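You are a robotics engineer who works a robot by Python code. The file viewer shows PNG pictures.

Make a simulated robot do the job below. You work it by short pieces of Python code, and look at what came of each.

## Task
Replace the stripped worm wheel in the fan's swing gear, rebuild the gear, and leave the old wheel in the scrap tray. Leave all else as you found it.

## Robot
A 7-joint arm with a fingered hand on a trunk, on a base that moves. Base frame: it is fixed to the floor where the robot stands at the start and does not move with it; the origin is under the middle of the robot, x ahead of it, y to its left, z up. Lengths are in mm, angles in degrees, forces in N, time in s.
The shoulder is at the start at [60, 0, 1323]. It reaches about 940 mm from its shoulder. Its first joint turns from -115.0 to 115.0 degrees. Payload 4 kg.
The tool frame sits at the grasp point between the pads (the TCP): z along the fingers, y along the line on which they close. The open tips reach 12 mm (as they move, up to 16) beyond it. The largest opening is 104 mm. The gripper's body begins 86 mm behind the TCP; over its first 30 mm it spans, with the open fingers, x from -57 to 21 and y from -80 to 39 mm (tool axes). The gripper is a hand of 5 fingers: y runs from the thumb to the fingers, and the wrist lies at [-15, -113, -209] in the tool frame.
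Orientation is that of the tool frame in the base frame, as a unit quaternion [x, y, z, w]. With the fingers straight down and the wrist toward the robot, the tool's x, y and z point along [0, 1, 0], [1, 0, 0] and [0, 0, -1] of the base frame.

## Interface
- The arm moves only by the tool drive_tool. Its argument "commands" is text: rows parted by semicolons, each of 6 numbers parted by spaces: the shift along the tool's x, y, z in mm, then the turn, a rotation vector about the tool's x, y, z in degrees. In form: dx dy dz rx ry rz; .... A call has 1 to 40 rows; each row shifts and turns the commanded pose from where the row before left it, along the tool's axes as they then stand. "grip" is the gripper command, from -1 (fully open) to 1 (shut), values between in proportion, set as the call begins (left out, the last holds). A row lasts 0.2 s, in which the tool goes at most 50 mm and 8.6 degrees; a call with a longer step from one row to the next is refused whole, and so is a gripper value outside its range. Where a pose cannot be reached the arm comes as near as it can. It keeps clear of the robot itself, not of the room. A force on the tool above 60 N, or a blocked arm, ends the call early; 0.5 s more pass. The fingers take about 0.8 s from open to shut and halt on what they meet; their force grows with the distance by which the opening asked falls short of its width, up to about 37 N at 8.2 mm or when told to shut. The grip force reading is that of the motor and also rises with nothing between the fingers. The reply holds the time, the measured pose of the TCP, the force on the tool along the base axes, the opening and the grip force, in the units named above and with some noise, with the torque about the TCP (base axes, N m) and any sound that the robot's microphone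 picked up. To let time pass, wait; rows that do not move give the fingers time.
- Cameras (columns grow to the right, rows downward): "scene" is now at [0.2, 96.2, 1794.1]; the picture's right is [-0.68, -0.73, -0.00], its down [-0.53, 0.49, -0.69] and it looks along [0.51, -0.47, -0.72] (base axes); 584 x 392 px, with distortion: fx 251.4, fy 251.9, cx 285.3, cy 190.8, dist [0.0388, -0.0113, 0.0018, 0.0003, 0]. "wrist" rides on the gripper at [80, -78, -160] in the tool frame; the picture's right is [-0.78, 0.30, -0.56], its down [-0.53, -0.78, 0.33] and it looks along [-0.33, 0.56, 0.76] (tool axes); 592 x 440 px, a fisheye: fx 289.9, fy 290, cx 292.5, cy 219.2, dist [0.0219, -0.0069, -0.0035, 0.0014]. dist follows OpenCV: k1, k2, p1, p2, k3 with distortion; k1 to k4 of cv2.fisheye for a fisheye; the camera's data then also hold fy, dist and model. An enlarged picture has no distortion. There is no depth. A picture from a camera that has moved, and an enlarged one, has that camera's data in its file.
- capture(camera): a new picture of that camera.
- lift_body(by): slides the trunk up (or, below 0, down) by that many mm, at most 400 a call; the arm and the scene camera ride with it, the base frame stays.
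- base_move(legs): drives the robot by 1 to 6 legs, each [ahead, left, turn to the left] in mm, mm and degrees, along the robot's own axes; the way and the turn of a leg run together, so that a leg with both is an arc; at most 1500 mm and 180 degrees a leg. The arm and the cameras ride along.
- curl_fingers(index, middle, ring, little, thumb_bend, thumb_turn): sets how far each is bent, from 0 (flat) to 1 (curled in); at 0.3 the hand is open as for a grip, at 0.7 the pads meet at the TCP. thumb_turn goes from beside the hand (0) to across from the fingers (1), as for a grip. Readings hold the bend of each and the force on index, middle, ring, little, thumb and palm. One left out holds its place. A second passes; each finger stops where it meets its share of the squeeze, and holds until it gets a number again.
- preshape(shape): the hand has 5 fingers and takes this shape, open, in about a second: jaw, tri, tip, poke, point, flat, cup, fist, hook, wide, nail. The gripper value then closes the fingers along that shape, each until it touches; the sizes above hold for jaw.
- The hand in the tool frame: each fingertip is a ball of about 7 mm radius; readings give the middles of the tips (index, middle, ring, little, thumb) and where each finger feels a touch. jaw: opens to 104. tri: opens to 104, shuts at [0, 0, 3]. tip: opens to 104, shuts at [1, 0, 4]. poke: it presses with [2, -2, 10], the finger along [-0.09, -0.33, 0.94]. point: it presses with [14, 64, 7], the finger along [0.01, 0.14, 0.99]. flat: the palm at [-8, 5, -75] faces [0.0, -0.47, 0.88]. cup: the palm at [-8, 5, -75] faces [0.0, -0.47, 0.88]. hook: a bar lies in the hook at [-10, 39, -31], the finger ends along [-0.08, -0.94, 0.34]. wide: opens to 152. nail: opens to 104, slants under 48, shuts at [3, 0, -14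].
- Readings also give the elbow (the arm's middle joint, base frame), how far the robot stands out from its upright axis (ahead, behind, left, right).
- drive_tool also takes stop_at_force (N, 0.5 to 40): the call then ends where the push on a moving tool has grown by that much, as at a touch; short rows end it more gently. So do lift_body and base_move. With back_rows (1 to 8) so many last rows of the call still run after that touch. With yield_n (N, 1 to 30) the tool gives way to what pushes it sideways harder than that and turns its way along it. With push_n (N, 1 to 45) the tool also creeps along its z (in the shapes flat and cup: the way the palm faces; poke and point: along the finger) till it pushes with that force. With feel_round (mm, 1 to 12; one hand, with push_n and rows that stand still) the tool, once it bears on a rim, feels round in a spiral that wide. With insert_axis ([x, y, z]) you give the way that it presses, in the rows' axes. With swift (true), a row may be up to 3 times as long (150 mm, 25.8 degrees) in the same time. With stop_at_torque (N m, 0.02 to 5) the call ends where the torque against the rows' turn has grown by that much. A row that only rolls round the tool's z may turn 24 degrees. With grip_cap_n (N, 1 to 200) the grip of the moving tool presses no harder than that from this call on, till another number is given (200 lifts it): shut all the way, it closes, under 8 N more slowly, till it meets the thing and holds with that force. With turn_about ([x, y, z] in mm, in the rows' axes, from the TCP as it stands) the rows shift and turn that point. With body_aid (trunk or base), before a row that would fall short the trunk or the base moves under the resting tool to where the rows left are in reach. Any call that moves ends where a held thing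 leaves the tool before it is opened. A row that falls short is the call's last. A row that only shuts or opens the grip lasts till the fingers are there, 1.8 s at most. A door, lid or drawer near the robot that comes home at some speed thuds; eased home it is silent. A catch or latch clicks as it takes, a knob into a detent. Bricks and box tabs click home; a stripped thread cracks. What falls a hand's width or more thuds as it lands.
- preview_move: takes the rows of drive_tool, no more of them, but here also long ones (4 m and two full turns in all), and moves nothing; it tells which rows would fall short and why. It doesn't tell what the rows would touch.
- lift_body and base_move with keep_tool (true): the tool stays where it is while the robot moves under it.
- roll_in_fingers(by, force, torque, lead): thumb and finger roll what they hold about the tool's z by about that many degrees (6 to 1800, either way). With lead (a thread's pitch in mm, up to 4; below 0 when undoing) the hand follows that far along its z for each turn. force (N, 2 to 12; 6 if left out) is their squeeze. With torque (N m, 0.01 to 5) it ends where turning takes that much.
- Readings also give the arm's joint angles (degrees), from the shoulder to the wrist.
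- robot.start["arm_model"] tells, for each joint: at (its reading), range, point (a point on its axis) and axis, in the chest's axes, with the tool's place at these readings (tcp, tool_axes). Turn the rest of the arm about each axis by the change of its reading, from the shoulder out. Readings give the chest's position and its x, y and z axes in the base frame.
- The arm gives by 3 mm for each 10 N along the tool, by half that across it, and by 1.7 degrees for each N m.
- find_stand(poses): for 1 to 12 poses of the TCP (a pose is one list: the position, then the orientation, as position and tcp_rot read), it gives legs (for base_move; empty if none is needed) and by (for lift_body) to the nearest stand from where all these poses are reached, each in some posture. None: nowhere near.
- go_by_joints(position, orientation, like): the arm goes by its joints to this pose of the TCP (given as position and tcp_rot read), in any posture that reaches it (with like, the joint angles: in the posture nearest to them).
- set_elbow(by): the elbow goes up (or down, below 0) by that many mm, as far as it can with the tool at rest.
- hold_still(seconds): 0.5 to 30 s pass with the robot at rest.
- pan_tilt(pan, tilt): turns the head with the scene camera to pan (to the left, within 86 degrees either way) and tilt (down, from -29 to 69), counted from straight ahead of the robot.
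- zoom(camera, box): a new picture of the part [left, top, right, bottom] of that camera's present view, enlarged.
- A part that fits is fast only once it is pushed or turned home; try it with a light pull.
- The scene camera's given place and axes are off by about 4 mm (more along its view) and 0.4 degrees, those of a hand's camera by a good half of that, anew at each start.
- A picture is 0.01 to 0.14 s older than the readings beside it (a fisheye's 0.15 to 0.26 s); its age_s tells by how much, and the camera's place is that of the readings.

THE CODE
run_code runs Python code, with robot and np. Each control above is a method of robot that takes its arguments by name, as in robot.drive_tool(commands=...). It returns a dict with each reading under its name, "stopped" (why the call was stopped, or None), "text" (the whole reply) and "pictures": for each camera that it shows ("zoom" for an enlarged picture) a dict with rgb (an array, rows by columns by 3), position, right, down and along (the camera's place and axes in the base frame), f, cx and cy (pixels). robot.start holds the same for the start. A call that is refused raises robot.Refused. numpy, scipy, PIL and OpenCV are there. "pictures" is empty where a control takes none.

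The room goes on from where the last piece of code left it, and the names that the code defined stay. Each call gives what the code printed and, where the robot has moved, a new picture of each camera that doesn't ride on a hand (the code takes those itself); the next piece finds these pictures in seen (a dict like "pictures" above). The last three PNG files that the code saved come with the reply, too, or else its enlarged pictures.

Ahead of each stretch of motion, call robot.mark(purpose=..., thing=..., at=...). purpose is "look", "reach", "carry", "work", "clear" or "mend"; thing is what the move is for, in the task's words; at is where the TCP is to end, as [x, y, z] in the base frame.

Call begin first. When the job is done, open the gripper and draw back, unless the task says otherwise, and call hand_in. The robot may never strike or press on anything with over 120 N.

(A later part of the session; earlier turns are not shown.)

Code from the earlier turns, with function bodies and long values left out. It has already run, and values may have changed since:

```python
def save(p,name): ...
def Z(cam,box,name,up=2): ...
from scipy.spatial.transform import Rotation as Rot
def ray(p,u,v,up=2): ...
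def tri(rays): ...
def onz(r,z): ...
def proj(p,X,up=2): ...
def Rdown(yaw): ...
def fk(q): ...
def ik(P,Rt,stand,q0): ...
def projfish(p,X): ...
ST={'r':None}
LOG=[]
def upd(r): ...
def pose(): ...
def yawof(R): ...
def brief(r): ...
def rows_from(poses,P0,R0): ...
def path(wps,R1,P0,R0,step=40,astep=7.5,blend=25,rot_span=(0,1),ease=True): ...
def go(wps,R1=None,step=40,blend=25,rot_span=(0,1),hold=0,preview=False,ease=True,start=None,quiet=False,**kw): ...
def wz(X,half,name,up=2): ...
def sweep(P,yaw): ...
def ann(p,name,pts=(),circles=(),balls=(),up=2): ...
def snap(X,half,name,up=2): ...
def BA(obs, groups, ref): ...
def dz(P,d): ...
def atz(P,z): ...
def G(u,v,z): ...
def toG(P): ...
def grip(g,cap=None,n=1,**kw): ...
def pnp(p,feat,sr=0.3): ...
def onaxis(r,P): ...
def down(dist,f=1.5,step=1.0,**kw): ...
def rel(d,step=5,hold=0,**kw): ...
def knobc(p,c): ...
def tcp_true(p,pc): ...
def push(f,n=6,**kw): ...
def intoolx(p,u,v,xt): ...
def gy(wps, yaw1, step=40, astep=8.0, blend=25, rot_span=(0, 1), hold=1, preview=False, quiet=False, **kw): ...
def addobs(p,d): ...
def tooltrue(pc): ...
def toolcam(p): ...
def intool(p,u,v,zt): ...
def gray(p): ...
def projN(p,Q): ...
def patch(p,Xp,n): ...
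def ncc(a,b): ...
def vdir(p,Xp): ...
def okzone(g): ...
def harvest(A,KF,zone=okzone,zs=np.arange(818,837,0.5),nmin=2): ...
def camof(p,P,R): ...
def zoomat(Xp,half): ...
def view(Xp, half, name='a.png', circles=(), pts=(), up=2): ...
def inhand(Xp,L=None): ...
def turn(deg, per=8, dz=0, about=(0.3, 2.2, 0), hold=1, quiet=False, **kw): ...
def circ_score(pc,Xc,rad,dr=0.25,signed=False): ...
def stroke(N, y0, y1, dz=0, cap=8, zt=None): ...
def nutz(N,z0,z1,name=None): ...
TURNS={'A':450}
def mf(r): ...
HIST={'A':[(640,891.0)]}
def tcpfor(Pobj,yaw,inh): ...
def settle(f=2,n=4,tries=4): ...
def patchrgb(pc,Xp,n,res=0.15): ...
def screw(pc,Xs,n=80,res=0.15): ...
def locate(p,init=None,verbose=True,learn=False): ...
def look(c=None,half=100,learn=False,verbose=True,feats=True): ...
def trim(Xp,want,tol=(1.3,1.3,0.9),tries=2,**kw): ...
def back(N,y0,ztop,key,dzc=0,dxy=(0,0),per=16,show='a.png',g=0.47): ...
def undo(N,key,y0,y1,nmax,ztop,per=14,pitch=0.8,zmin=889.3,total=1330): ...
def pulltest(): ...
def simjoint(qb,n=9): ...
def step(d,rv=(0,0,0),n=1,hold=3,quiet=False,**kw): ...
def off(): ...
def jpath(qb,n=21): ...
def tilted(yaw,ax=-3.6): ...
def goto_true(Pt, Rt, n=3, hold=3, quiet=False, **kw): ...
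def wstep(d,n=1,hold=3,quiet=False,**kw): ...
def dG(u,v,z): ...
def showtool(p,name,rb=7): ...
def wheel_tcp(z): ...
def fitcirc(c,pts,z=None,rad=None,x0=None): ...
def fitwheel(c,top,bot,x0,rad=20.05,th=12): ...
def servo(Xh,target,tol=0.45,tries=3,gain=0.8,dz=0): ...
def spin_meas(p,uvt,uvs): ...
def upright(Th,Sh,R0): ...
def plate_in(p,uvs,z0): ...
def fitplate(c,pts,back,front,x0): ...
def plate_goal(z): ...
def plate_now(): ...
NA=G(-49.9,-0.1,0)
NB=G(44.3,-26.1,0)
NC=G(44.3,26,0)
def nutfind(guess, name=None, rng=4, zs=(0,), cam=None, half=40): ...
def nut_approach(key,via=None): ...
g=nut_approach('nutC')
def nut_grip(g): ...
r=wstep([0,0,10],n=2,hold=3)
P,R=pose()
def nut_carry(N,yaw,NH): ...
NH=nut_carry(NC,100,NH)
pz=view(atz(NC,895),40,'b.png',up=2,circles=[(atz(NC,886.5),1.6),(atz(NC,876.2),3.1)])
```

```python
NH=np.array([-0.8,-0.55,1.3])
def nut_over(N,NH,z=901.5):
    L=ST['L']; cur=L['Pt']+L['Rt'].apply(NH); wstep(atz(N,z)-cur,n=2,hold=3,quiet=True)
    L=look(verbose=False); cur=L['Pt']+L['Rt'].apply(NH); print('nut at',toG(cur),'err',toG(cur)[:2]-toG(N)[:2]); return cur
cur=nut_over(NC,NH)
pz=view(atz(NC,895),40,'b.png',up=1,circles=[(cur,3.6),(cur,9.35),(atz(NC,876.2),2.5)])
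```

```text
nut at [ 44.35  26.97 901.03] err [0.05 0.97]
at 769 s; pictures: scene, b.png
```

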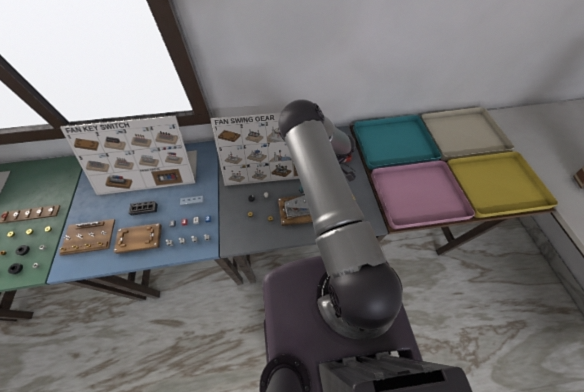

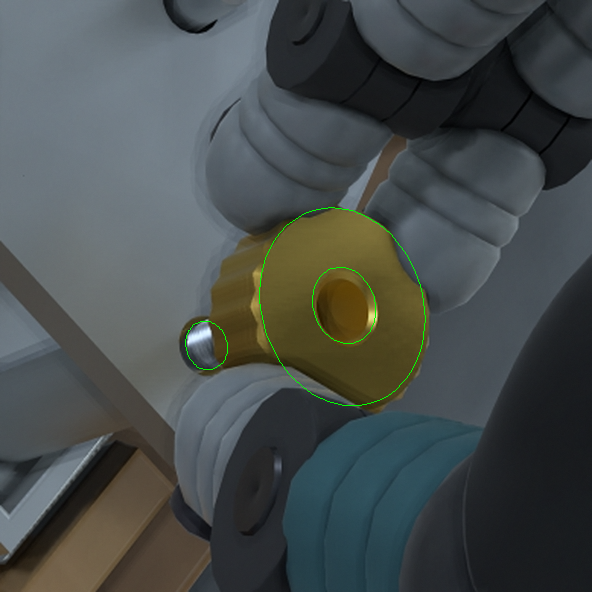

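```python
def nut_on(N,NH,cur):
    P,R=pose(); e=atz(N,cur[2])-cur
    ds=[e*0.7+[0,0,-0.5]]+[np.array([0,0,-1.2])]*6
    rows=['%.3f %.3f %.3f 0 0 0'%tuple(R.inv().apply(d)) for d in ds]+['0 0 0 0 0 0']*3
    r=upd(robot.drive_tool(commands='; '.join(rows),stop_at_force=2.5)); brief(r)
    L=look(verbose=False); cur=L['Pt']+L['Rt'].apply(NH); print('nut at',toG(cur)); m=nutz(N,890,901,'a.png'); print('seen',m); return cur
cur=nut_on(NC,NH,cur)
```

```text
t 771.4 P [701.1, -282.8, 898.7] yaw 100.0 tilt(-0.2,1.1) F [-0.1, 0.0, 0.6] T [0.01, -0.03, 0.0] w 10.4 gf 7.3 ff [2.6, 7.0, 0.1, 0.0, 7.4, 0.0] stop stopped in row 9: the force on the tool changed by as much as was asked; the commanded pose now lies on the row's line, as far along as the tool got
    {'mean force': [0.08, 0.44, 2.06], 'touch': [[5.8, 6.7, 4.2], [-5.6, 8.1, 3.3], None, None, [0.5, -10.8, 2.9]], "joints allow a turn about the tool's z of": [320.0, -220.0], 'stopped in row 9': "the force on the tool changed by as much as was asked; the commanded pose now lies on the row's line, as far along as the tool got"}
nut at [ 43.76  26.09 895.7 ]
seen [6.2, 896.9, 0.0]
at 771 s; pictures: scene, a.png
```

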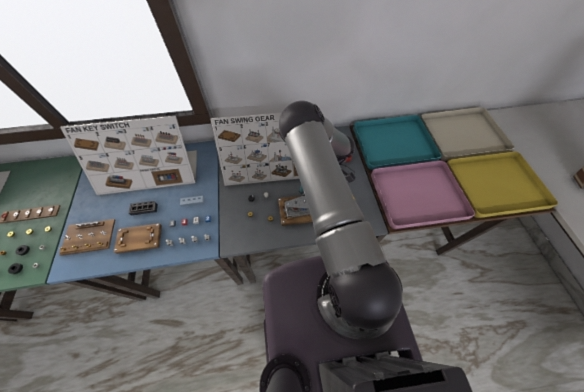

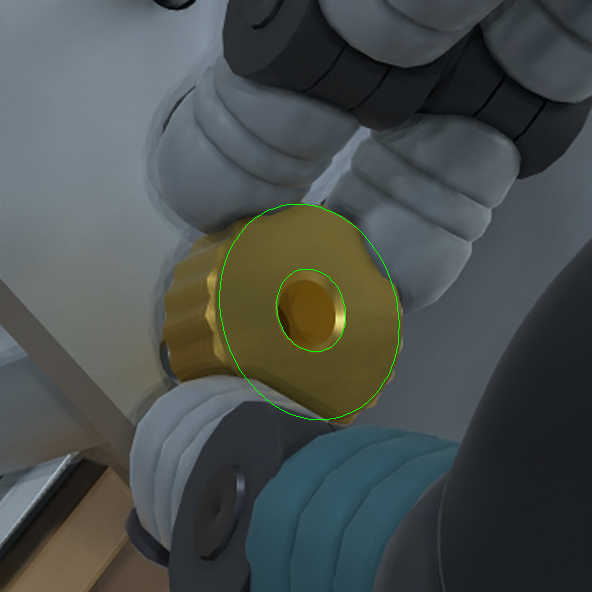

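```python
P,R=pose(); d=R.inv().apply(dG(0.6,-0.1,0))
r=upd(robot.drive_tool(commands='%.3f %.3f 0 0 0 0; '%(d[0],d[1])+'; '.join(['0 0 0 0 0 0']*7),push_n=2)); brief(r)
L=look(verbose=False); cur=L['Pt']+L['Rt'].apply(NH); print('nut at',toG(cur)); m=nutz(NC,890,901,'a.png'); print('seen',m)
```

```text
t 773.1 P [701.0, -282.8, 898.3] yaw 100.0 tilt(-0.2,1.1) F [-0.4, 0.8, 1.8] T [0.03, -0.01, 0.01] w 10.5 gf 7.0 ff [2.7, 7.2, 0.1, 0.1, 7.2, 0.1] stop None
    {'mean force': [0.51, 1.0, 1.35], 'touch': [[5.9, 5.9, 4.3], [-6.2, 8.1, 3.7], None, None, [0.1, -11.2, 3.2]], "joints allow a turn about the tool's z of": [320.0, -220.0]}
nut at [ 43.83  25.84 895.46]
seen [5.95, 896.6, -0.2]
at 773 s; pictures: scene, a.png
```

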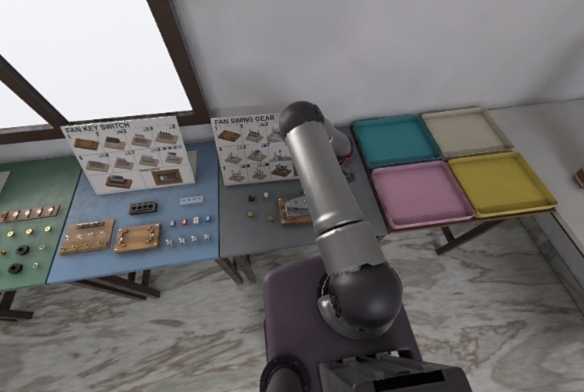

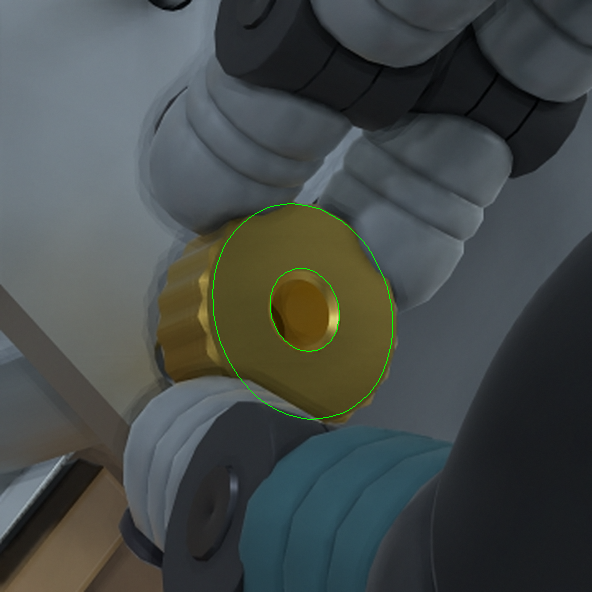

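```python
a=atz(NC,896.6)
pz=view(atz(NC,892),25,'a.png',up=2,circles=[(a,3.6),(a,9.35),(a-[0,0,0.7],10),(a-[0,0,8],10),(atz(NC,876.2),2.5)]); Wnc1=pz
ps=robot.capture(camera='scene')['pictures']['scene']; u,v=proj(ps,atz(NC,890),1)
psz=Z('scene',[int(u-25),int(v-17),int(u+25),int(v+17)],'c.png',up=2)
for r in LOG:
    if 255<r['t']<280 or 366<r['t']<392: print(r['t'],toG(np.array(r['position'])).round(1),round(yawof(Rot.from_quat(r['tcp_rot']))),r['width'],r.get('mean force'),r.get('heard',''))
```

```text
256.4 [-45.3  -0.1 889.7] 50 11.2 None 
257.6 [-45.7  -1.  889.5] 50 27.6 [1.43, -0.03, 0.34] 
259.6 [-49.8  -2.3 891.1] -45 27.6 None 
260.1 [-49.9  -2.1 890.9] -45 27.6 None 
261.8 [-49.9  -1.9 890.6] -45 11.1 [1.5, -1.0, 0.17] 
264.1 [-47.5  -2.  890.9] 50 12.2 None 
265.7 [-47.4  -1.9 891.3] 50 28.3 [-0.22, 0.07, -0.13] 
267.6 [-50.2  -2.  890.9] -45 28.3 None 
269.1 [-50.6  -2.  890.7] -45 16.6 [0.11, -0.44, 0.32] 
271.3 [-47.   -0.9 890.6] 50 14.7 None 
272.6 [-45.9  -1.4 893.9] 50 14.4 [-1.46, -1.04, -1.16] 
274.5 [-46.1  -2.  920.4] 50 14.4 None 
277.5 [-208.5    4.4  817.8] -9 14.4 None 
279.4 [-208.     3.6  812.4] -9 15.2 [-0.3, -0.11, -0.35] 
366.9 [ 43.2 -27.8 890.3] -70 29.4 None 
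369.0 [ 42.9 -27.7 889.8] -70 14.1 [0.01, -0.24, 0.17] 
372.2 [ 47.6 -24.9 890.1] 89 14.9 [-1.09, -3.07, 0.06] 
373.4 [ 47.5 -26.2 894.4] 90 14.7 [-0.36, -1.87, -7.12] 
375.8 [ 48.7 -25.9 893.5] 90 28.8 [-0.25, -0.37, -0.83] 
378.8 [ 43.2 -28.5 889.5] -70 28.6 None 
380.2 [ 43.4 -28.1 889.3] -70 15.2 [0.3, -0.52, 0.39] 
383.8 [ 48.5 -26.1 890.1] 90 16.2 [-1.04, -1.56, 0.18] 
385.7 [ 47.9 -24.4 894.2] 90 13.2 [-1.36, -1.48, -0.72] 
391.0 [-126.8  -28.7  816. ] -9 14.5 None
at 773 s; pictures: a.png, c.png
```

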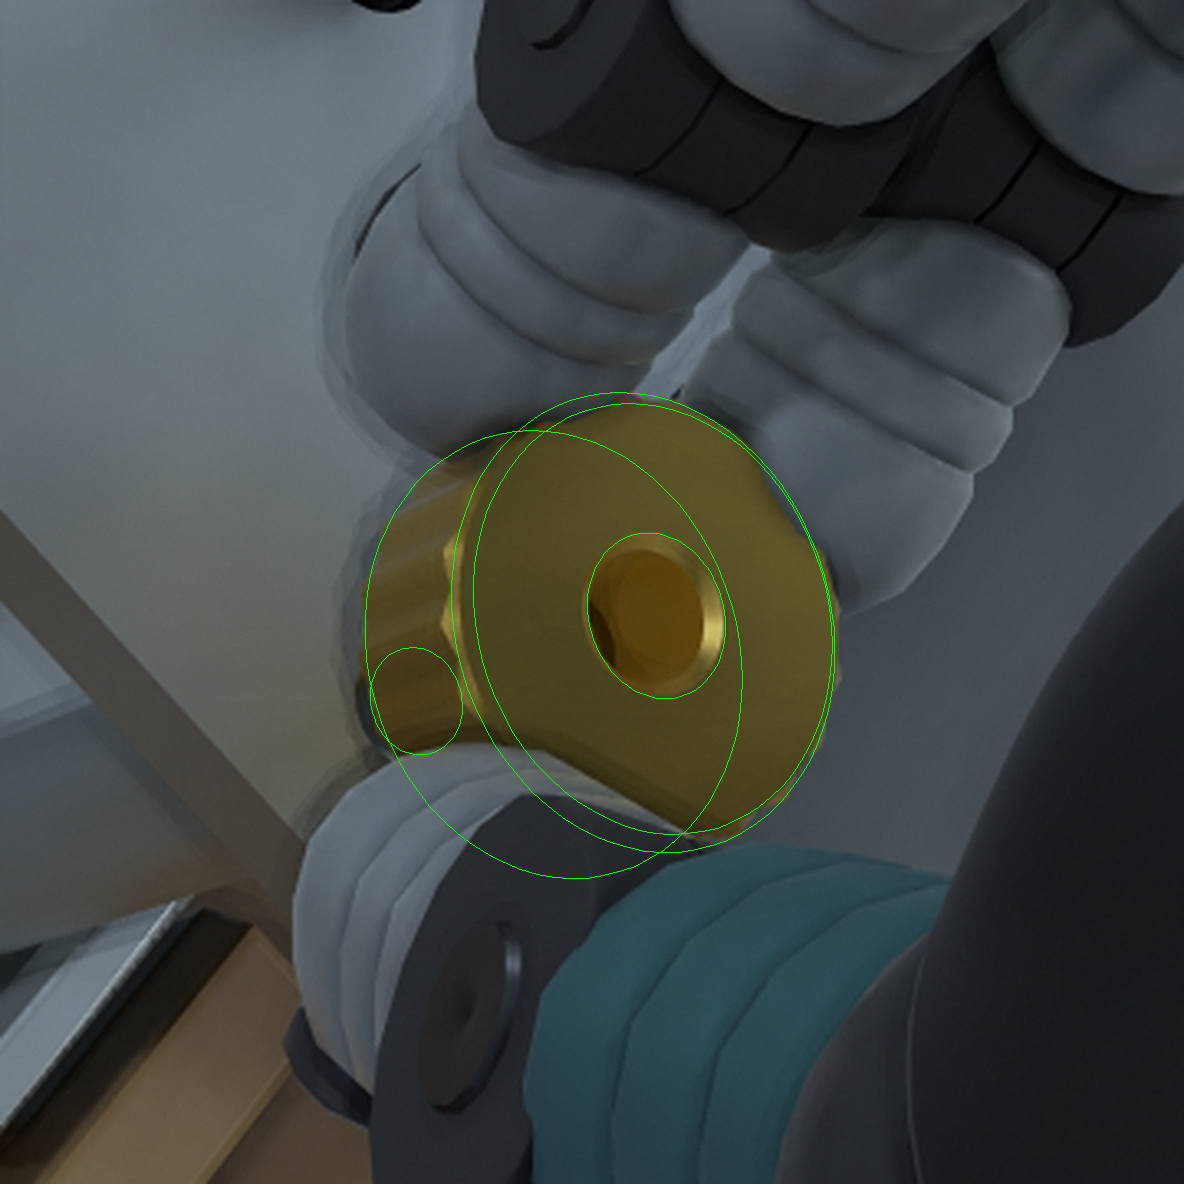

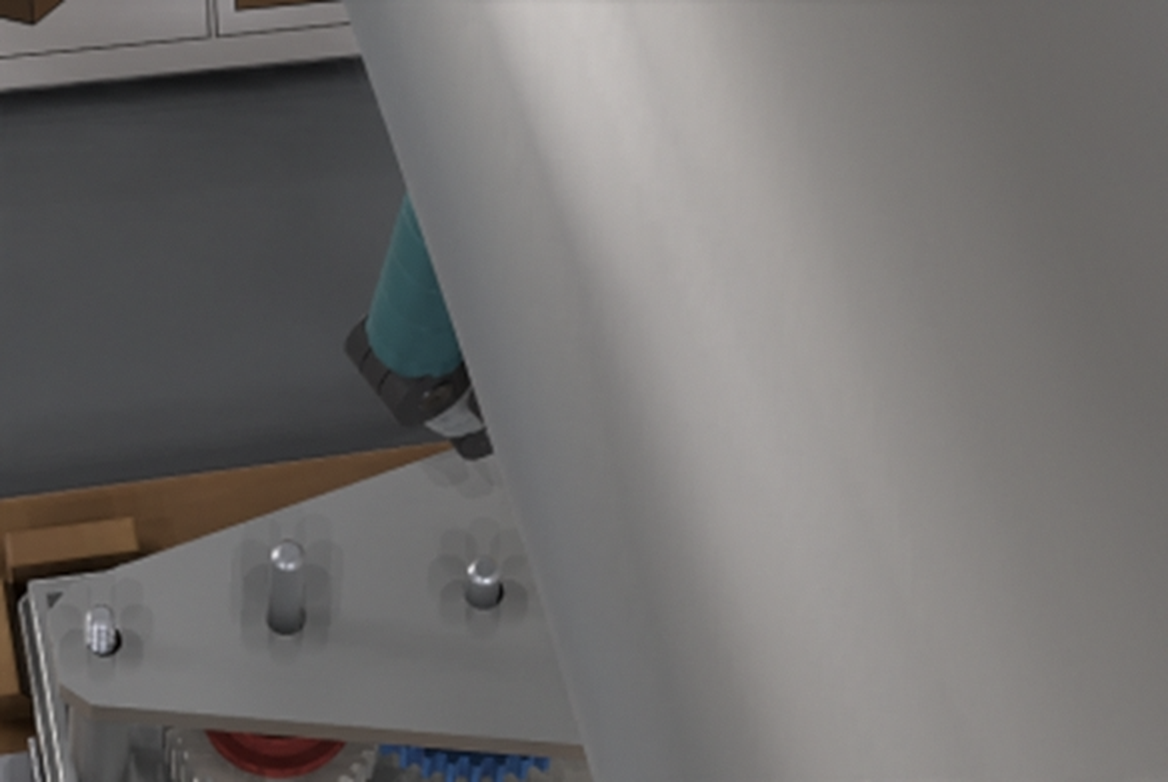

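```python
import inspect
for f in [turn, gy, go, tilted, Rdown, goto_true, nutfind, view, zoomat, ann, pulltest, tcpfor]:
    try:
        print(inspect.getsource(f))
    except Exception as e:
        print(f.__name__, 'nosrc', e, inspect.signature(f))
print(TURNS, HIST)
L=look(); print(nutz(NC,890,901,'a.png'))
from PIL import Image
Image.fromarray(robot.capture(camera='wrist')['pictures']['wrist']['rgb']).save('b.png')
Image.fromarray(robot.capture(camera='scene')['pictures']['scene']['rgb']).save('c.png')
```

```text
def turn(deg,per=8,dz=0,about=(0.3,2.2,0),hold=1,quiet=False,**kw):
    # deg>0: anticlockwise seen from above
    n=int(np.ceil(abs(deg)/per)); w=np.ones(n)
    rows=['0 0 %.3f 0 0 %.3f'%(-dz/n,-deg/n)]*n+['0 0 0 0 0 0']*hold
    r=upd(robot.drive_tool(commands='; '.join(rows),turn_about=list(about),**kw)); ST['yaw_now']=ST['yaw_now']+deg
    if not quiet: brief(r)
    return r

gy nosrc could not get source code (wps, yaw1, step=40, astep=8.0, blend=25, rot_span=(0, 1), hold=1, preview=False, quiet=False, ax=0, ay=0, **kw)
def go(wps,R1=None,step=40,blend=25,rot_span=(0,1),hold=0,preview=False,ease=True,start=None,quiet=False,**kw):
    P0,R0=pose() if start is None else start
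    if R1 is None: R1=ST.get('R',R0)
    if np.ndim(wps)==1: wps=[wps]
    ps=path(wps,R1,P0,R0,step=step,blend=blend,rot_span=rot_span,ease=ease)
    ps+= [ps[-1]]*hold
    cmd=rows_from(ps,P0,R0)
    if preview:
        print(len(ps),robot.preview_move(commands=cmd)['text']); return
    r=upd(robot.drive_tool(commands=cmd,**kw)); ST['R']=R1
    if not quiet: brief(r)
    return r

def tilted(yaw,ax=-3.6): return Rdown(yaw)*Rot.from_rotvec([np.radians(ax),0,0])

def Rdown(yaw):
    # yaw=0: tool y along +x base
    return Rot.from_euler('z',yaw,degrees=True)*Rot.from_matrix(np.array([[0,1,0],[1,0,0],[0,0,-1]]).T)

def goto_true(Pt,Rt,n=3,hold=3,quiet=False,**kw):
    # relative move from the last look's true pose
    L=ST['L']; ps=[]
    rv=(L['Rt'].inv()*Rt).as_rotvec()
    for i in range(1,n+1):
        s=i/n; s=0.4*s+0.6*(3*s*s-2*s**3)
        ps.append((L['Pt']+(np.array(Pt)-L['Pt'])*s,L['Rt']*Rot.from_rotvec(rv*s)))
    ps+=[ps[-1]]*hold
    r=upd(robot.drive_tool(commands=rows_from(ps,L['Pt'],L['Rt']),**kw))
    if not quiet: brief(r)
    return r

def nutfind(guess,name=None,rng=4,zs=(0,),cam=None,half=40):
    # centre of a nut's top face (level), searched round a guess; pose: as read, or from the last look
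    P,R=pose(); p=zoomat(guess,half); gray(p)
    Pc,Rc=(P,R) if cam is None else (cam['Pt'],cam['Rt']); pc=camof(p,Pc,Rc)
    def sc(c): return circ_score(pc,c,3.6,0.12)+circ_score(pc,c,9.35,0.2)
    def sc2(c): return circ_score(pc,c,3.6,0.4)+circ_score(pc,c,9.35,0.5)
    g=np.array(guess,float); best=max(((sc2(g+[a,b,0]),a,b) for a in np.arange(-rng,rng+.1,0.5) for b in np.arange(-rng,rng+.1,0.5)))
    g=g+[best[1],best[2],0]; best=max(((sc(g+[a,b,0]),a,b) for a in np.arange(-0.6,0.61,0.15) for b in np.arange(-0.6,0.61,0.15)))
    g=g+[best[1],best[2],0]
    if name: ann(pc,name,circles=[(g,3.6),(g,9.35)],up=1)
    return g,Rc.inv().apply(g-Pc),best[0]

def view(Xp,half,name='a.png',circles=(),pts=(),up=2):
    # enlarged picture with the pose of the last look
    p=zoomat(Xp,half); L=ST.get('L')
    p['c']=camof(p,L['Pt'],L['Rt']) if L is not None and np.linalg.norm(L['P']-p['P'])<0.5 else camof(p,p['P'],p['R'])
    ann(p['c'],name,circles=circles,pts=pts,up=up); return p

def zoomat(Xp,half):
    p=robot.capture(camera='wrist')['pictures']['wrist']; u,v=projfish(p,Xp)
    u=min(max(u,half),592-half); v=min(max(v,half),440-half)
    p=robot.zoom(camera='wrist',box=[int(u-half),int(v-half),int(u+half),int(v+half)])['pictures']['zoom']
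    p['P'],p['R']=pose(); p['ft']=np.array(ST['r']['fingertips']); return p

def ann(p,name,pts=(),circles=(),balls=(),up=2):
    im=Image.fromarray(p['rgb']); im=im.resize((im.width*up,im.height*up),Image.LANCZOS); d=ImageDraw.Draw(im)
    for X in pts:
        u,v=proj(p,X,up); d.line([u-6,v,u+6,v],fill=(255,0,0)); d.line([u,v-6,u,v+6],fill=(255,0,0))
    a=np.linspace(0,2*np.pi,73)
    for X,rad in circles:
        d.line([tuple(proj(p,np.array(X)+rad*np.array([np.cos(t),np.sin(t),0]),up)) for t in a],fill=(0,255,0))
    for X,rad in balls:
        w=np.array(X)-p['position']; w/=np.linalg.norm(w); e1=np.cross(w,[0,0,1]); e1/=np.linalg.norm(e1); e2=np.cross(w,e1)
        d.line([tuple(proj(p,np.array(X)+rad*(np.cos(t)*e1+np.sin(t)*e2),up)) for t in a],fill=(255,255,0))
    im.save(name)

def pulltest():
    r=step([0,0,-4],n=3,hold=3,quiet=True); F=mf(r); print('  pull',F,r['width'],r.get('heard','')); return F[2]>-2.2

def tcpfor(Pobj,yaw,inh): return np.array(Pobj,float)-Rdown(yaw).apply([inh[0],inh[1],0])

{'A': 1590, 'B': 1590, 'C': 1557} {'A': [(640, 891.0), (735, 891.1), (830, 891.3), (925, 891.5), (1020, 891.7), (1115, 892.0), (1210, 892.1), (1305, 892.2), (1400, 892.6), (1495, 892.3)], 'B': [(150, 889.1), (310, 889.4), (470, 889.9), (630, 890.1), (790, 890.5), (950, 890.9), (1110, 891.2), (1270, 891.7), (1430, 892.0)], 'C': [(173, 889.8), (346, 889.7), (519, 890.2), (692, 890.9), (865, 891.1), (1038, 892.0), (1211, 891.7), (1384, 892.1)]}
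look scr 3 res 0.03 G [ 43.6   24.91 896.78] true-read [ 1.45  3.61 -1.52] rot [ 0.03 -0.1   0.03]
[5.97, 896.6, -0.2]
at 773 s; pictures: a.png, b.png, c.png
```

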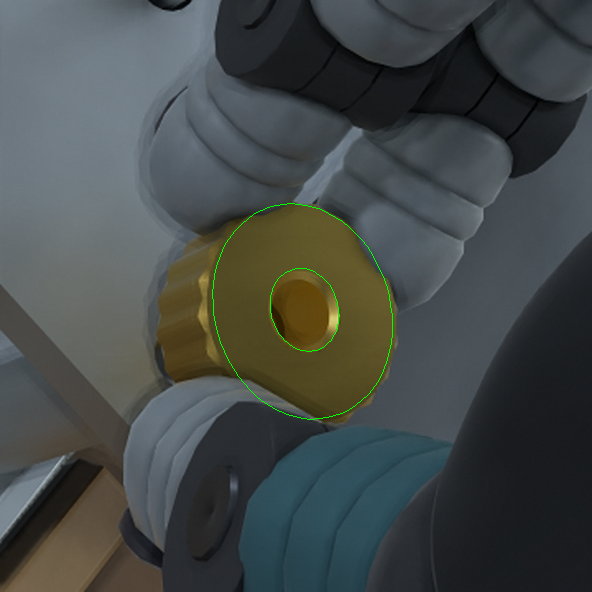

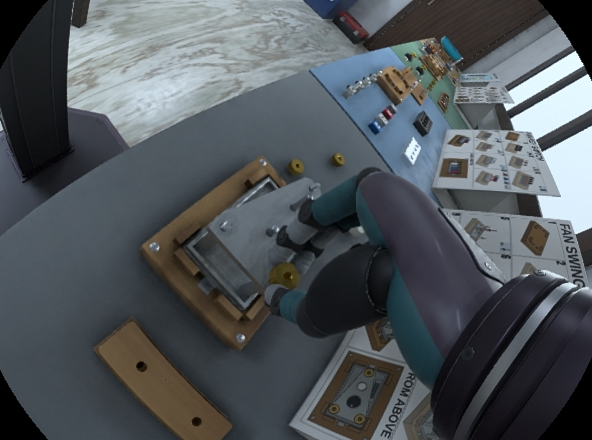

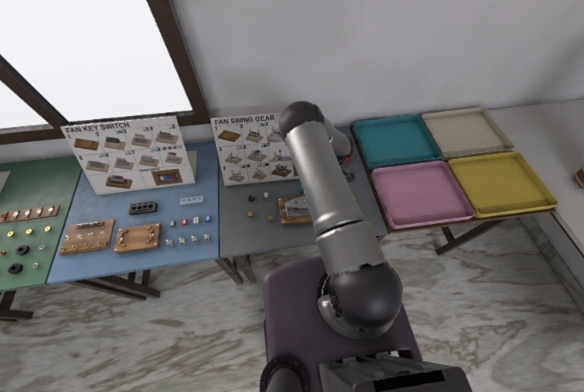

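```python
p=view(atz(NB,882),18,'a.png',up=1); p=view(atz(NA,882),18,'b.png',up=1)
p=view(atz(NB,882),18,'c.png',circles=[(atz(NB,886.5),2.0),(atz(NB,883.3),2.5),(atz(NB,879.2),3),(atz(NB,876.2),3)],up=1)
print(ST['r']['text'])
```

```text
t: 773.1
position: [701.0, -282.8, 898.3]
tcp_rot: [-0.087, 0.996, 0.01, -0.001]
contact_force: [-0.4, 0.8, 1.8]
mean force: [0.51, 1.0, 1.35]
wrist_torque: [0.03, -0.01, 0.01]
width: 10.5
gripper_force: 7.0
shape: tri
bend: [0.68, 0.67, 1.0, 1.0, 0.64, 1.0]
finger forces: [2.7, 7.2, 0.1, 0.1, 7.2, 0.1]
fingertips: [[8.7, 9.7, 3.3], [-7.5, 10.0, 3.2], [-25.1, -3.8, -64.6], [-36.6, -5.1, -70.7], [0.1, -15.7, 2.1]]
touch: [[5.9, 5.9, 4.3], [-6.2, 8.1, 3.7], -, -, [0.1, -11.2, 3.2]]
joint angles: [-8.5, 82.0, -35.8, 78.4, -105.9, -77.6, 11.7]
elbow: [627.7, -192.5, 1371.2]
joints allow a turn about the tool's z of: [320.0, -220.0]
trunk travel left (down, up): [-902.0, 88.0]
robot x, y, heading: [222.2, -183.2, -8.8]
stands out: [600.0, 276.0, 276.0, 276.0]
chest position: [223.4, -182.1, 1322.2]
chest axes: [[0.9881, -0.1541, -0.002], [0.1541, 0.9881, -0.0007], [0.0021, 0.0004, 1.0]]
head pan, tilt: [-8.0, 59.9]
at 773 s; pictures: a.png, b.png, c.png
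```

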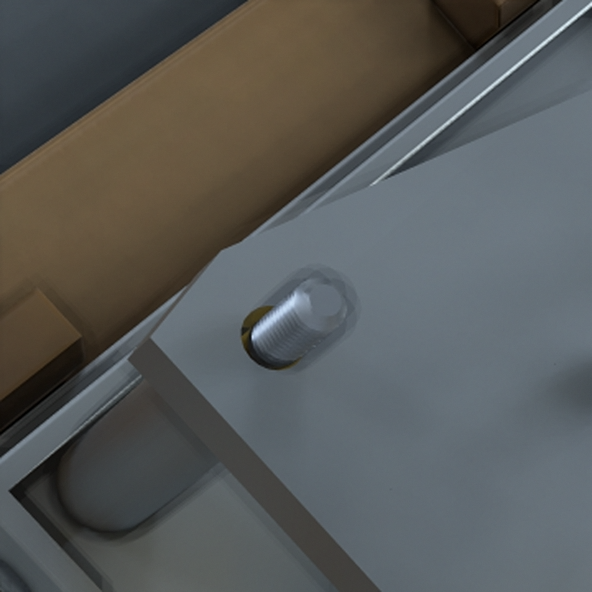

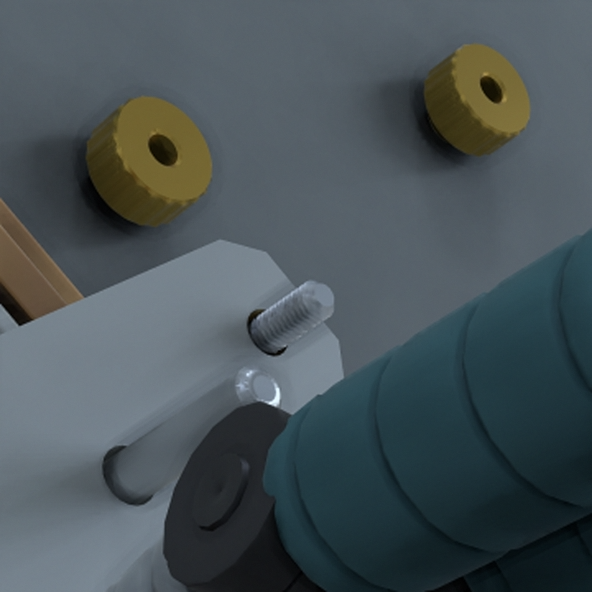

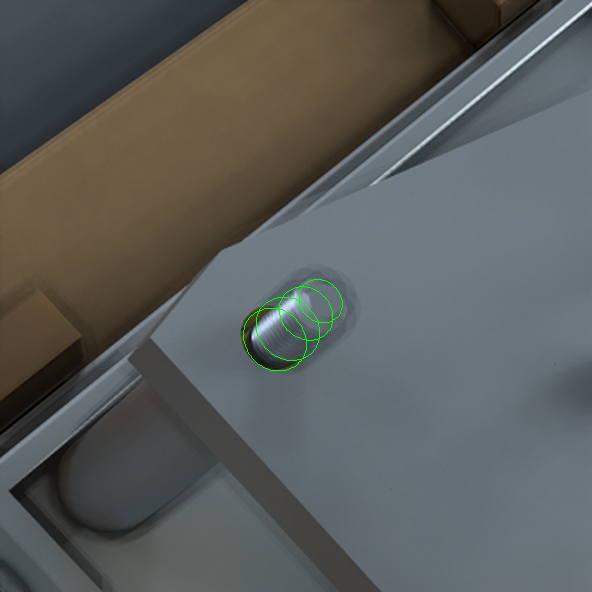

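```python
def vturn(deg,about,per=8,hold=2,dz=0,**kw):
    P,R=pose(); n=int(np.ceil(abs(deg)/per)); a=R.inv().apply([0,0,1.0])
    rows=['%.3f %.3f %.3f %.3f %.3f %.3f'%tuple(np.r_[a*dz/n,a*deg/n])]*n+['0 0 0 0 0 0']*hold
    r=upd(robot.drive_tool(commands='; '.join(rows),turn_about=list(about),**kw)); ST['yaw_now']=yawof(Rot.from_quat(r['tcp_rot'])); brief(r); return r
L=ST['L']; e=inhand(atz(NC,896.6)); print(e)
robot.mark(purpose='work',thing='thumb nut',at=list(atz(NC,896)))
r=vturn(-72,[e[0],e[1],0],push_n=2,stop_at_torque=0.12)
print(r['joint angles'])
L=look(); m=nutz(NC,890,901,'a.png'); print(m, inhand(atz(NC,m[1])))
```

```text
[-0.81 -1.02  0.16]
t 775.6 P [702.0, -282.3, 893.7] yaw 27.7 tilt(0.9,0.6) F [0.9, 2.3, 0.3] T [0.03, -0.02, -0.03] w 10.5 gf 6.8 ff [4.2, 6.1, 0.0, 0.0, 6.2, 0.1] stop None
    {'mean force': [1.37, 1.83, 0.71], 'touch': [[6.3, 7.0, 3.9], [-5.8, 8.6, 4.2], None, None, [0.4, -9.6, 2.5]], "joints allow a turn about the tool's z of": [250.0, -290.0]}
[-4.9, 73.1, -23.9, 105.9, -55.7, -53.9, 24.2]
look scr 3 res 0.03 G [ 44.71  27.11 894.39] true-read [2.45 1.69 0.69] rot [-0.07 -0.1   0.74]
[5.96, 895.3, 0.6] [ 0.99 -0.62 -0.93]
at 776 s; pictures: scene, a.png
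```

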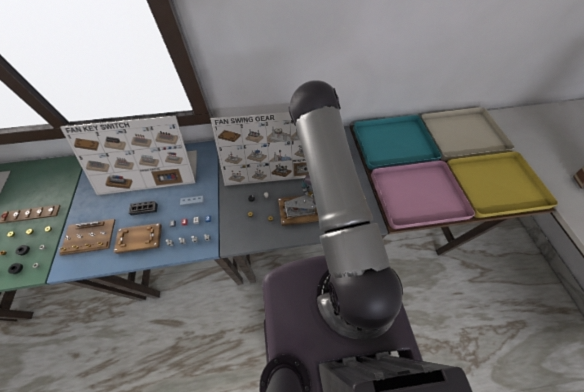

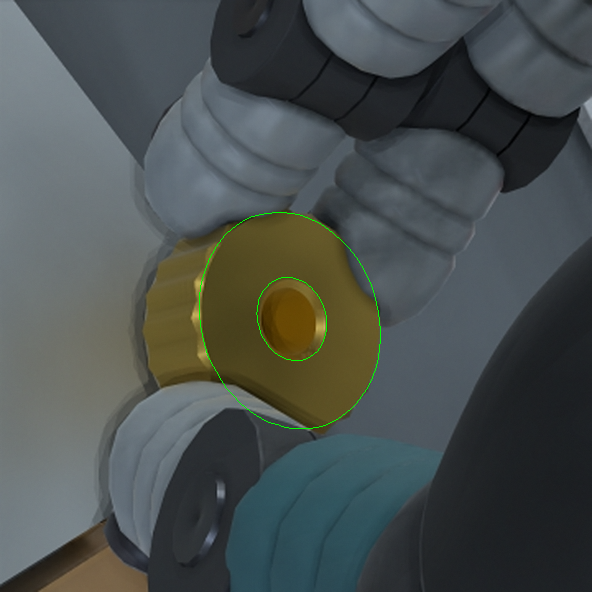

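```python
r=vturn(-85,[0.8,0,0],push_n=2,yield_n=1.5)
print(r['joint angles'])
L=look(); m=nutz(NC,890,901,'a.png'); print(m, inhand(atz(NC,m[1])))
```

```text
t 778.6 P [703.8, -280.0, 892.3] yaw -57.2 tilt(1.1,-0.8) F [1.8, -3.2, 1.4] T [-0.02, 0.0, 0.01] w 10.2 gf 7.0 ff [3.8, 6.5, 0.1, 0.1, 5.5, 0.0] stop None
    {'mean force': [1.43, -2.64, 1.96], 'touch': [[5.9, 6.4, 3.9], [-6.9, 8.3, 3.9], None, None, [-0.3, -9.0, 3.1]], "joints allow a turn about the tool's z of": [170.0, -360.0]}
[-34.8, 74.8, -26.9, 108.3, 46.7, -15.5, 31.4]
look scr 2 res 0.02 G [ 45.    26.13 890.94] true-read [-0.36 -0.76 -1.36] rot [-0.03  0.01  0.3 ]
[7.6, 892.1, 0.0] [ 0.38 -0.58 -1.17]
at 779 s; pictures: scene, a.png
```

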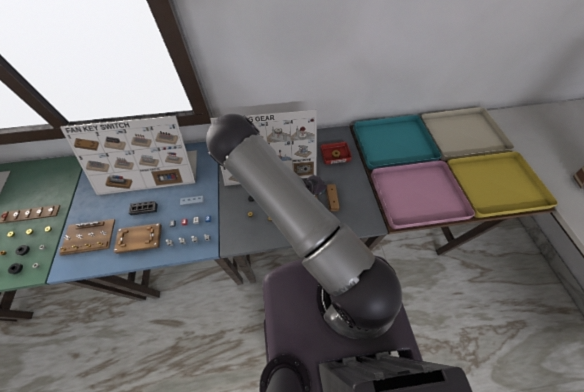

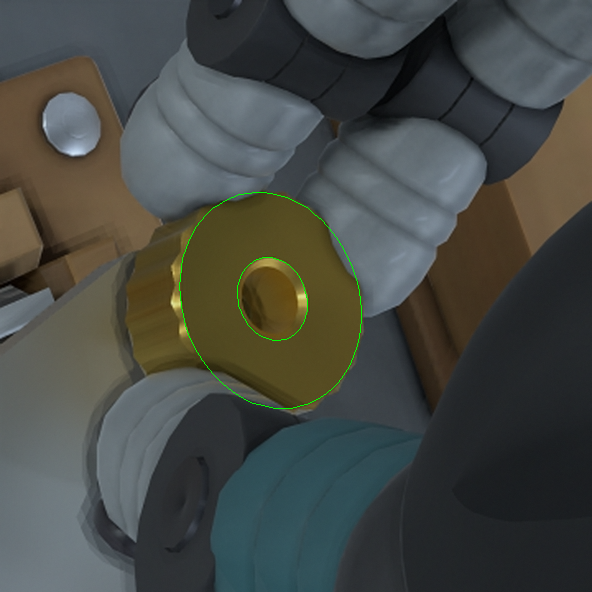

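```python
def back2(N,y0,ztop,key,dzc=0,dxy=(0,0),per=16,show='a.png',g=0.47,level=False):
    r=upd(robot.drive_tool(commands='0 0 0 0 0 0',grip=g))
    P,R=pose(); y=ST['yaw_now']; rows=[]
    if level:
        y=yawof(R); rv=np.degrees((R.inv()*Rdown(y+7)).as_rotvec()); rows.append('0 0 0 %.3f %.3f %.3f'%tuple(rv)); y+=7
    deg=y0-y; n=int(np.ceil(abs(deg)/per))
    for i in range(n):
        d=Rdown(y).inv().apply([dxy[0]/n,dxy[1]/n,dzc/n]); rows.append('%.3f %.3f %.3f 0 0 %.3f'%(d[0],d[1],d[2],-deg/n)); y+=deg/n
    r=upd(robot.drive_tool(commands='; '.join(rows+['0 0 0 0 0 0']*2),turn_about=[0.3,2.2,0])); ST['yaw_now']=y0
    L=look(verbose=False); m=nutz(N,ztop-2,ztop+1.5,show); e=inhand(atz(N,m[1]))
    HIST.setdefault(key,[]).append((TURNS.get(key,0),m[1]))
    return m,e,L
L=ST['L']; e=inhand(atz(NC,892.1)); d=L['Rt'].apply([e[0]-0.6,e[1]-2.0,0]); print(d)
TURNS['Cin']=0
m,e,L=back2(NC,102,892.1,'Cin',dxy=d[:2]*0.8,level=True,dzc=0.5); brief(ST['r']); print(m,e,toG(L['Pt']),ST['r']['joint angles'])
```

```text
[-1.59  2.04 -0.06]
t 783.6 P [703.8, -282.3, 892.4] yaw 101.9 tilt(-0.1,-0.0) F [0.5, 0.9, 0.6] T [0.02, 0.02, -0.01] w 25.9 gf 0.2 ff [0.1, 0.0, 0.0, 0.0, 0.0, 0.0] stop None
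    {'mean force': [-0.3, -0.18, -0.13], "joints allow a turn about the tool's z of": [170.0, -220.0]}
[7.85, 893.0, -0.2] [ 2.92 -0.08 -2.47] [ 43.22  28.71 890.53] [-4.0, 79.7, -27.9, 77.0, -114.7, -71.5, 13.8]
at 784 s; pictures: scene, a.png
```

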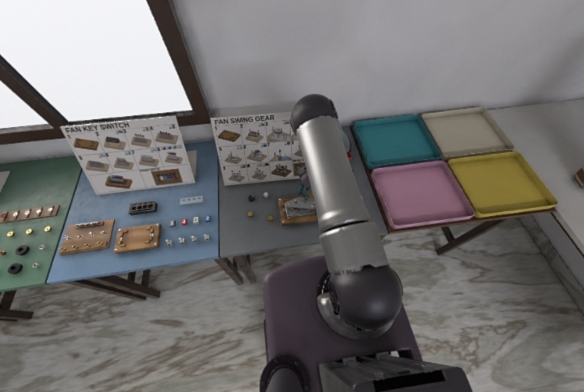

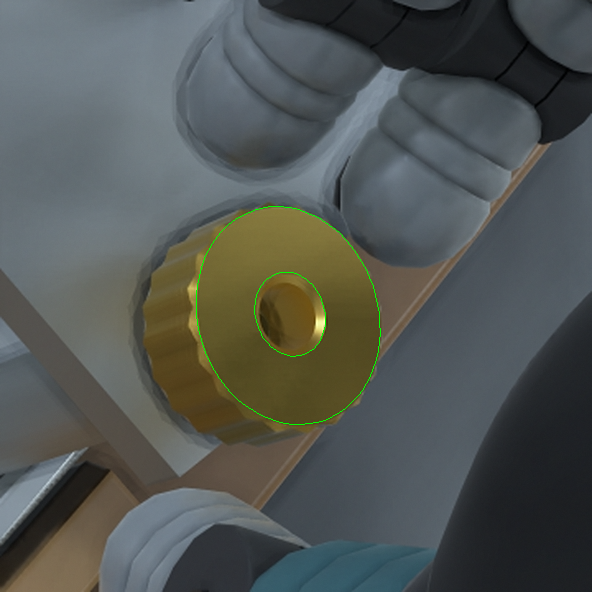

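```python
def stroke(key,deg,e,want=(0.6,2.0,-2),per=14,cap=8,tq=0.1,pushn=None,pitch=0.8):
    d=(np.array(e)-np.array(want))*0.85
    if np.linalg.norm(d[:2])>1.3 or abs(d[2])>1.0:
        r=upd(robot.drive_tool(commands='%.2f %.2f %.2f 0 0 0; 0 0 0 0 0 0; 0 0 0 0 0 0; 0 0 0 0 0 0'%tuple(d),grip=1,grip_cap_n=cap))
        if r['gripper_force']<cap*0.7: r=upd(robot.drive_tool(commands='0 0 0 0 0 0; 0 0 0 0 0 0',grip=1,grip_cap_n=cap))
    else:
        r=upd(robot.drive_tool(commands='0 0 0 0 0 0',grip=1,grip_cap_n=cap))
    if 'touch' not in r or r['width']<9.5: print('bad grip'); brief(r); return None
    kw={'push_n':pushn} if pushn else {}
    y=yawof(pose()[1]); ST['yaw_now']=y
    r=turn(deg,per=per,dz=0 if pushn else pitch*deg/360,hold=2,quiet=True,stop_at_torque=tq,**kw)
    y1=yawof(pose()[1]); ST['yaw_now']=y1; TURNS[key]=TURNS.get(key,0)+round(y-y1)
    tz=[t[2] for t in r.get('touch',[]) if t]
    print('%s %d t%.0f yaw%.0f F%s T%s w%.1f gf%.1f tz%s j%s %s %s'%(key,TURNS[key],r['t'],y1,mf(r).round(1),r['wrist_torque'],r['width'],r['gripper_force'],tz,[round(r['joint angles'][i]) for i in (2,4,5)],r.get('heard',''),r['stopped'] or ''))
    return r
r=stroke('Cin',-157,e,pushn=1.5)
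L=look(); m=nutz(NC,889,895,'a.png'); print(m, inhand(atz(NC,m[1])))
```

```text
Cin 157 t788 yaw-55 F[ 2.4 -0.6  0.7] T[0.0, -0.06, -0.02] w9.2 gf8.1 tz[5.3, 4.5, 2.8] j[-21, 48, -19]  
look scr 3 res 0.07 G [ 45.23  23.58 890.11] true-read [-0.81  1.19 -0.99] rot [-0.04  0.07  0.54]
[8.28, 891.6, 0.0] [ 2.39  1.   -1.5 ]
at 788 s; pictures: scene, a.png
```

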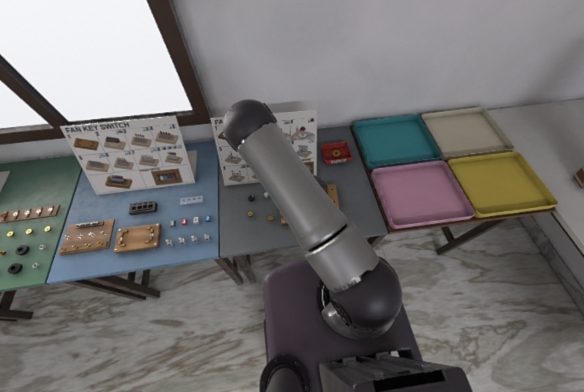

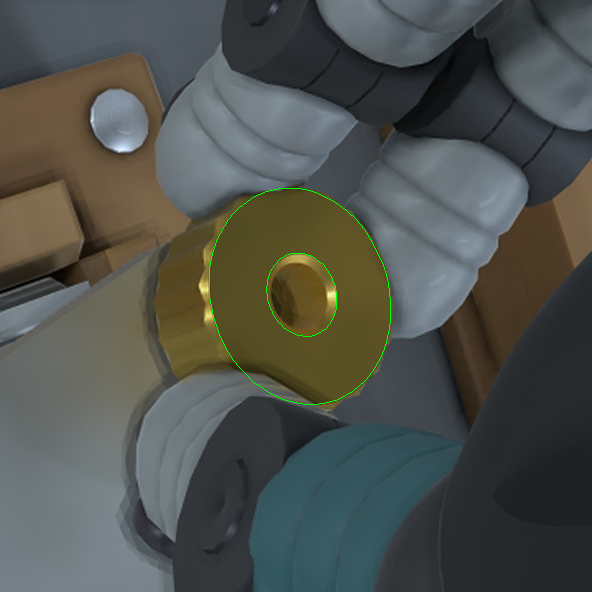

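```python
PIV=np.array([0.3,2.2,0])
SYS={}
st=G(45,26.13,890.94); pred=st+Rdown(-57).apply(PIV)-Rdown(102).apply(PIV)+[-1.27,1.63,0.5]
SYS['Cin']=(G(43.22,28.71,890.53)-pred)*0.8; print(SYS)
def tighten(N,key,y0,y1,nmax,ztop,zmin=889.6,pushn=None,cap=8,tq=0.1,zstop=889.6):
    for i in range(nmax):
        L=ST['L']; R0=Rdown(y0)
        pred=L['Pt']+L['Rt'].apply(PIV)-R0.apply(PIV); zt=max(ztop-1.8,zmin)
        target=atz(N,zt)-R0.apply([0.6,2.0,0]); d=np.clip(target-pred-SYS.get(key,np.zeros(3)),-3.5,3.5)
        m,e,L=back2(N,y0,ztop,key,dxy=d[:2],dzc=d[2])
        s0=SYS.get(key,np.zeros(3)); SYS[key]=s0+0.6*((L['Pt']-(pred+d))-s0)
        print('  back: top',m,'hand',e.round(1),'z',L['Pt'][2].round(1),'d',d.round(1),L['ns'])
        if L['ns']<2 or m[0]<4 or np.linalg.norm(e[:2]-[0.6,2])>5: return 'look',ztop
        r=stroke(key,y1-y0,e,want=(0.6,2.0,e[2]+(L['Pt'][2]-zt)*-1 if False else e[2]-(L['Pt'][2]-zt)),pushn=pushn,cap=cap,tq=tq)
        if r is None: return 'bad',ztop
        L=look(verbose=False); m=nutz(N,ztop-1.5,ztop+1,'a.png'); ztop=m[1]; print('  end: top',m,'hand',inhand(atz(N,ztop)).round(1),'z',L['Pt'][2].round(1))
        if r['stopped'] or 'heard' in r or np.linalg.norm(mf(r))>9: return 'stop',ztop
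        if 'touch' not in r or r['width']<8.5: return 'check',ztop
        if ztop<=zstop: return 'near',ztop
    return 'more',ztop
res=tighten(NC,'Cin',102,-55,2,891.6); print(res)
```

```text
{'Cin': array([ 1.51,  2.81, -0.73])}
  back: top [8.51, 892.8, -0.2] hand [ 0.6  1.6 -3.5] z 889.3 d [-0.2 -0.4  0.4] 3
Cin 314 t798 yaw-55 F[ 2.6  0.9 -0.2] T[0.0, -0.02, 0.01] w13.1 gf5.6 tz[4.1, 2.3, 3.1] j[-19, 50, -22]  
  end: top [7.72, 891.3, 0.0] hand [ 2.   1.  -2.3] z 889.0
  back: top [7.95, 892.6, 0.0] hand [-0.5  2.5 -0.8] z 891.8 d [-0.5 -0.8  1.6] 3
Cin 471 t807 yaw-55 F[ 3.9 -1.2 -0.3] T[-0.04, -0.05, 0.05] w12.3 gf8.1 tz[3.5, 3.9, 2.1] j[-17, 52, -23]  
  end: top [7.4, 891.1, 0.2] hand [ 1.2  1.4 -2.3] z 888.8
('more', 891.1)
at 807 s; pictures: scene, a.png
```

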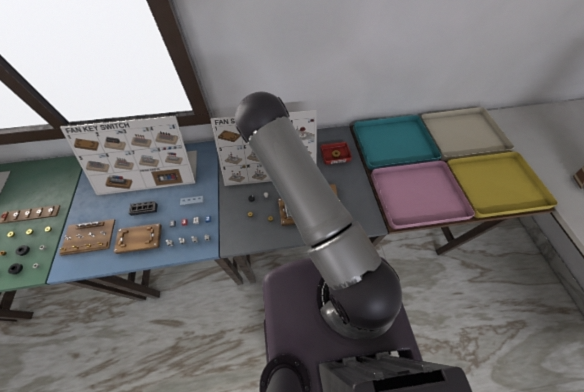

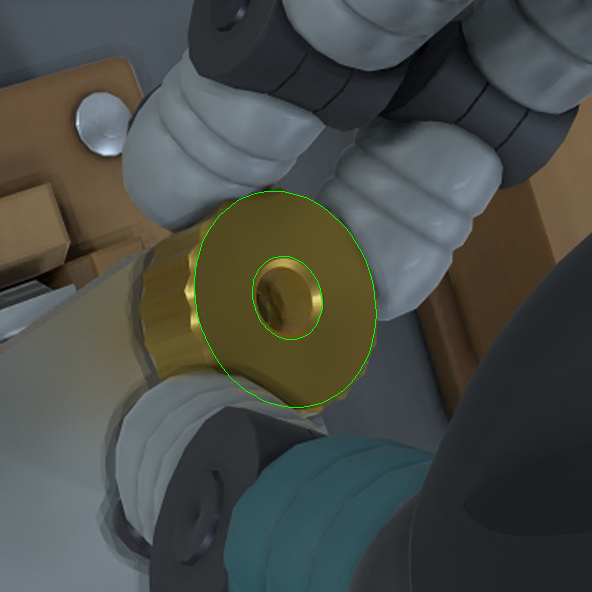

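```python
res=tighten(NC,'Cin',102,-55,4,891.1,zmin=890.3,zstop=889.0); print(res)
```

```text
back: top [8.3, 892.1, -0.2] hand [ 0.2  3.4 -3. ] z 889.1 d [-0.3 -1.2  1.2] 3
Cin 628 t817 yaw-55 F[ 0.8  3.6 -0.1] T[0.02, -0.04, 0.05] w14.0 gf8.3 tz[4.2, 3.4, 2.5] j[-13, 54, -26]  
  end: top [7.72, 890.8, 0.0] hand [1.4 2.4 0.1] z 890.9
  back: top [7.54, 891.9, -0.2] hand [ 1.2  3.2 -0.4] z 891.5 d [ 0.4 -1.1 -0.2] 3
Cin 785 t827 yaw-55 F[ 0.2  0.2 -0. ] T[0.0, 0.01, -0.01] w12.4 gf6.1 tz[3.7, 3.1, 2.3] j[-10, 55, -28]  
  end: top [7.7, 890.4, 0.2] hand [1.8 1.  0.4] z 890.8
  back: top [7.47, 891.4, -0.2] hand [ 0.7  3.2 -0.2] z 891.2 d [-0.6  0.9 -0.7] 3
Cin 942 t837 yaw-55 F[0.6 0.5 0. ] T[-0.04, 0.01, 0.03] w12.0 gf5.6 tz[4.4, 4.3, 2.5] j[-5, 56, -32]  
  end: top [7.61, 890.0, 0.0] hand [ 1.9  2.  -0.1] z 889.9
  back: top [7.6, 891.1, -0.2] hand [ 1.2  1.5 -1.3] z 889.8 d [-0.1  0.8 -0.4] 3
Cin 1099 t847 yaw-55 F[ 2.  -2.1  0.2] T[-0.03, -0.03, 0.01] w11.6 gf8.1 tz[4.8, 3.4, 3.1] j[-4, 56, -33]  
  end: top [7.92, 889.9, 0.0] hand [ 2.1  2.2 -0.7] z 889.2
('more', 889.9)
at 847 s; pictures: scene, a.png
```

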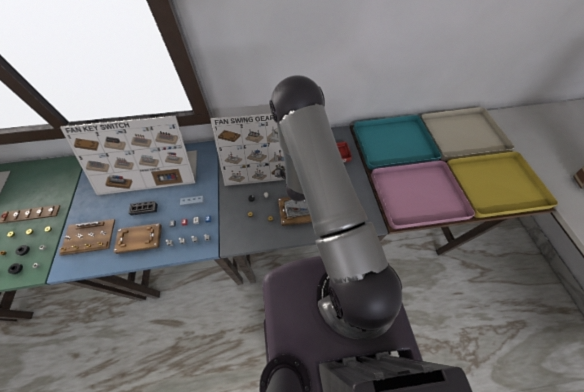

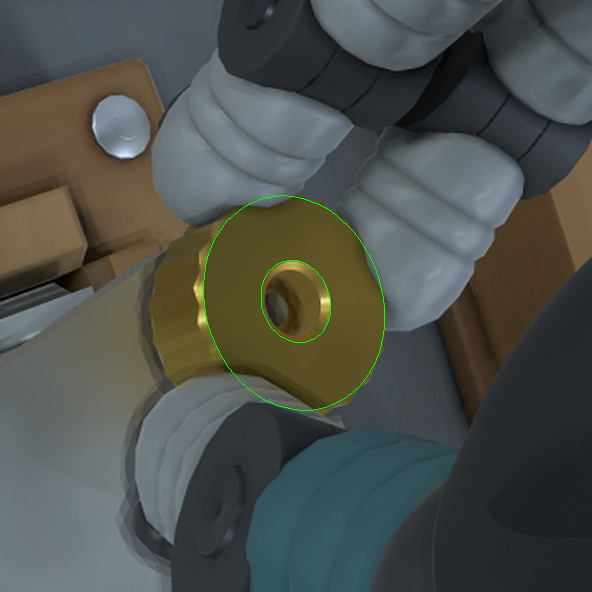

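```python
res=tighten(NC,'Cin',102,-62,2,889.9,zmin=890.2,zstop=888.0,cap=12,tq=0.12); print(res)
```

```text
back: top [6.91, 891.0, -0.2] hand [1.  0.2 0.1] z 891.1 d [-0.1  0.4  0.5] 3
Cin 1263 t858 yaw-62 F[0.4 0.6 0.1] T[-0.03, -0.04, 0.02] w12.8 gf8.8 tz[3.7, 4.0, 1.7] j[-5, 69, -31]  
  end: top [7.33, 889.6, 0.0] hand [1.4 0.2 0.3] z 889.9
  back: top [8.2, 890.4, -0.2] hand [-0.9  1.7 -1.8] z 888.6 d [-1.6  0.6 -0.8] 3
Cin 1427 t868 yaw-62 F[ 2.2  0.6 -0. ] T[-0.02, -0.02, 0.03] w11.2 gf12.3 tz[4.2, 4.1, 3.0] j[-6, 69, -30]  
  end: top [6.8, 889.2, -0.2] hand [1.  1.8 0.5] z 889.7
('more', 889.2)
at 868 s; pictures: scene, a.png
```

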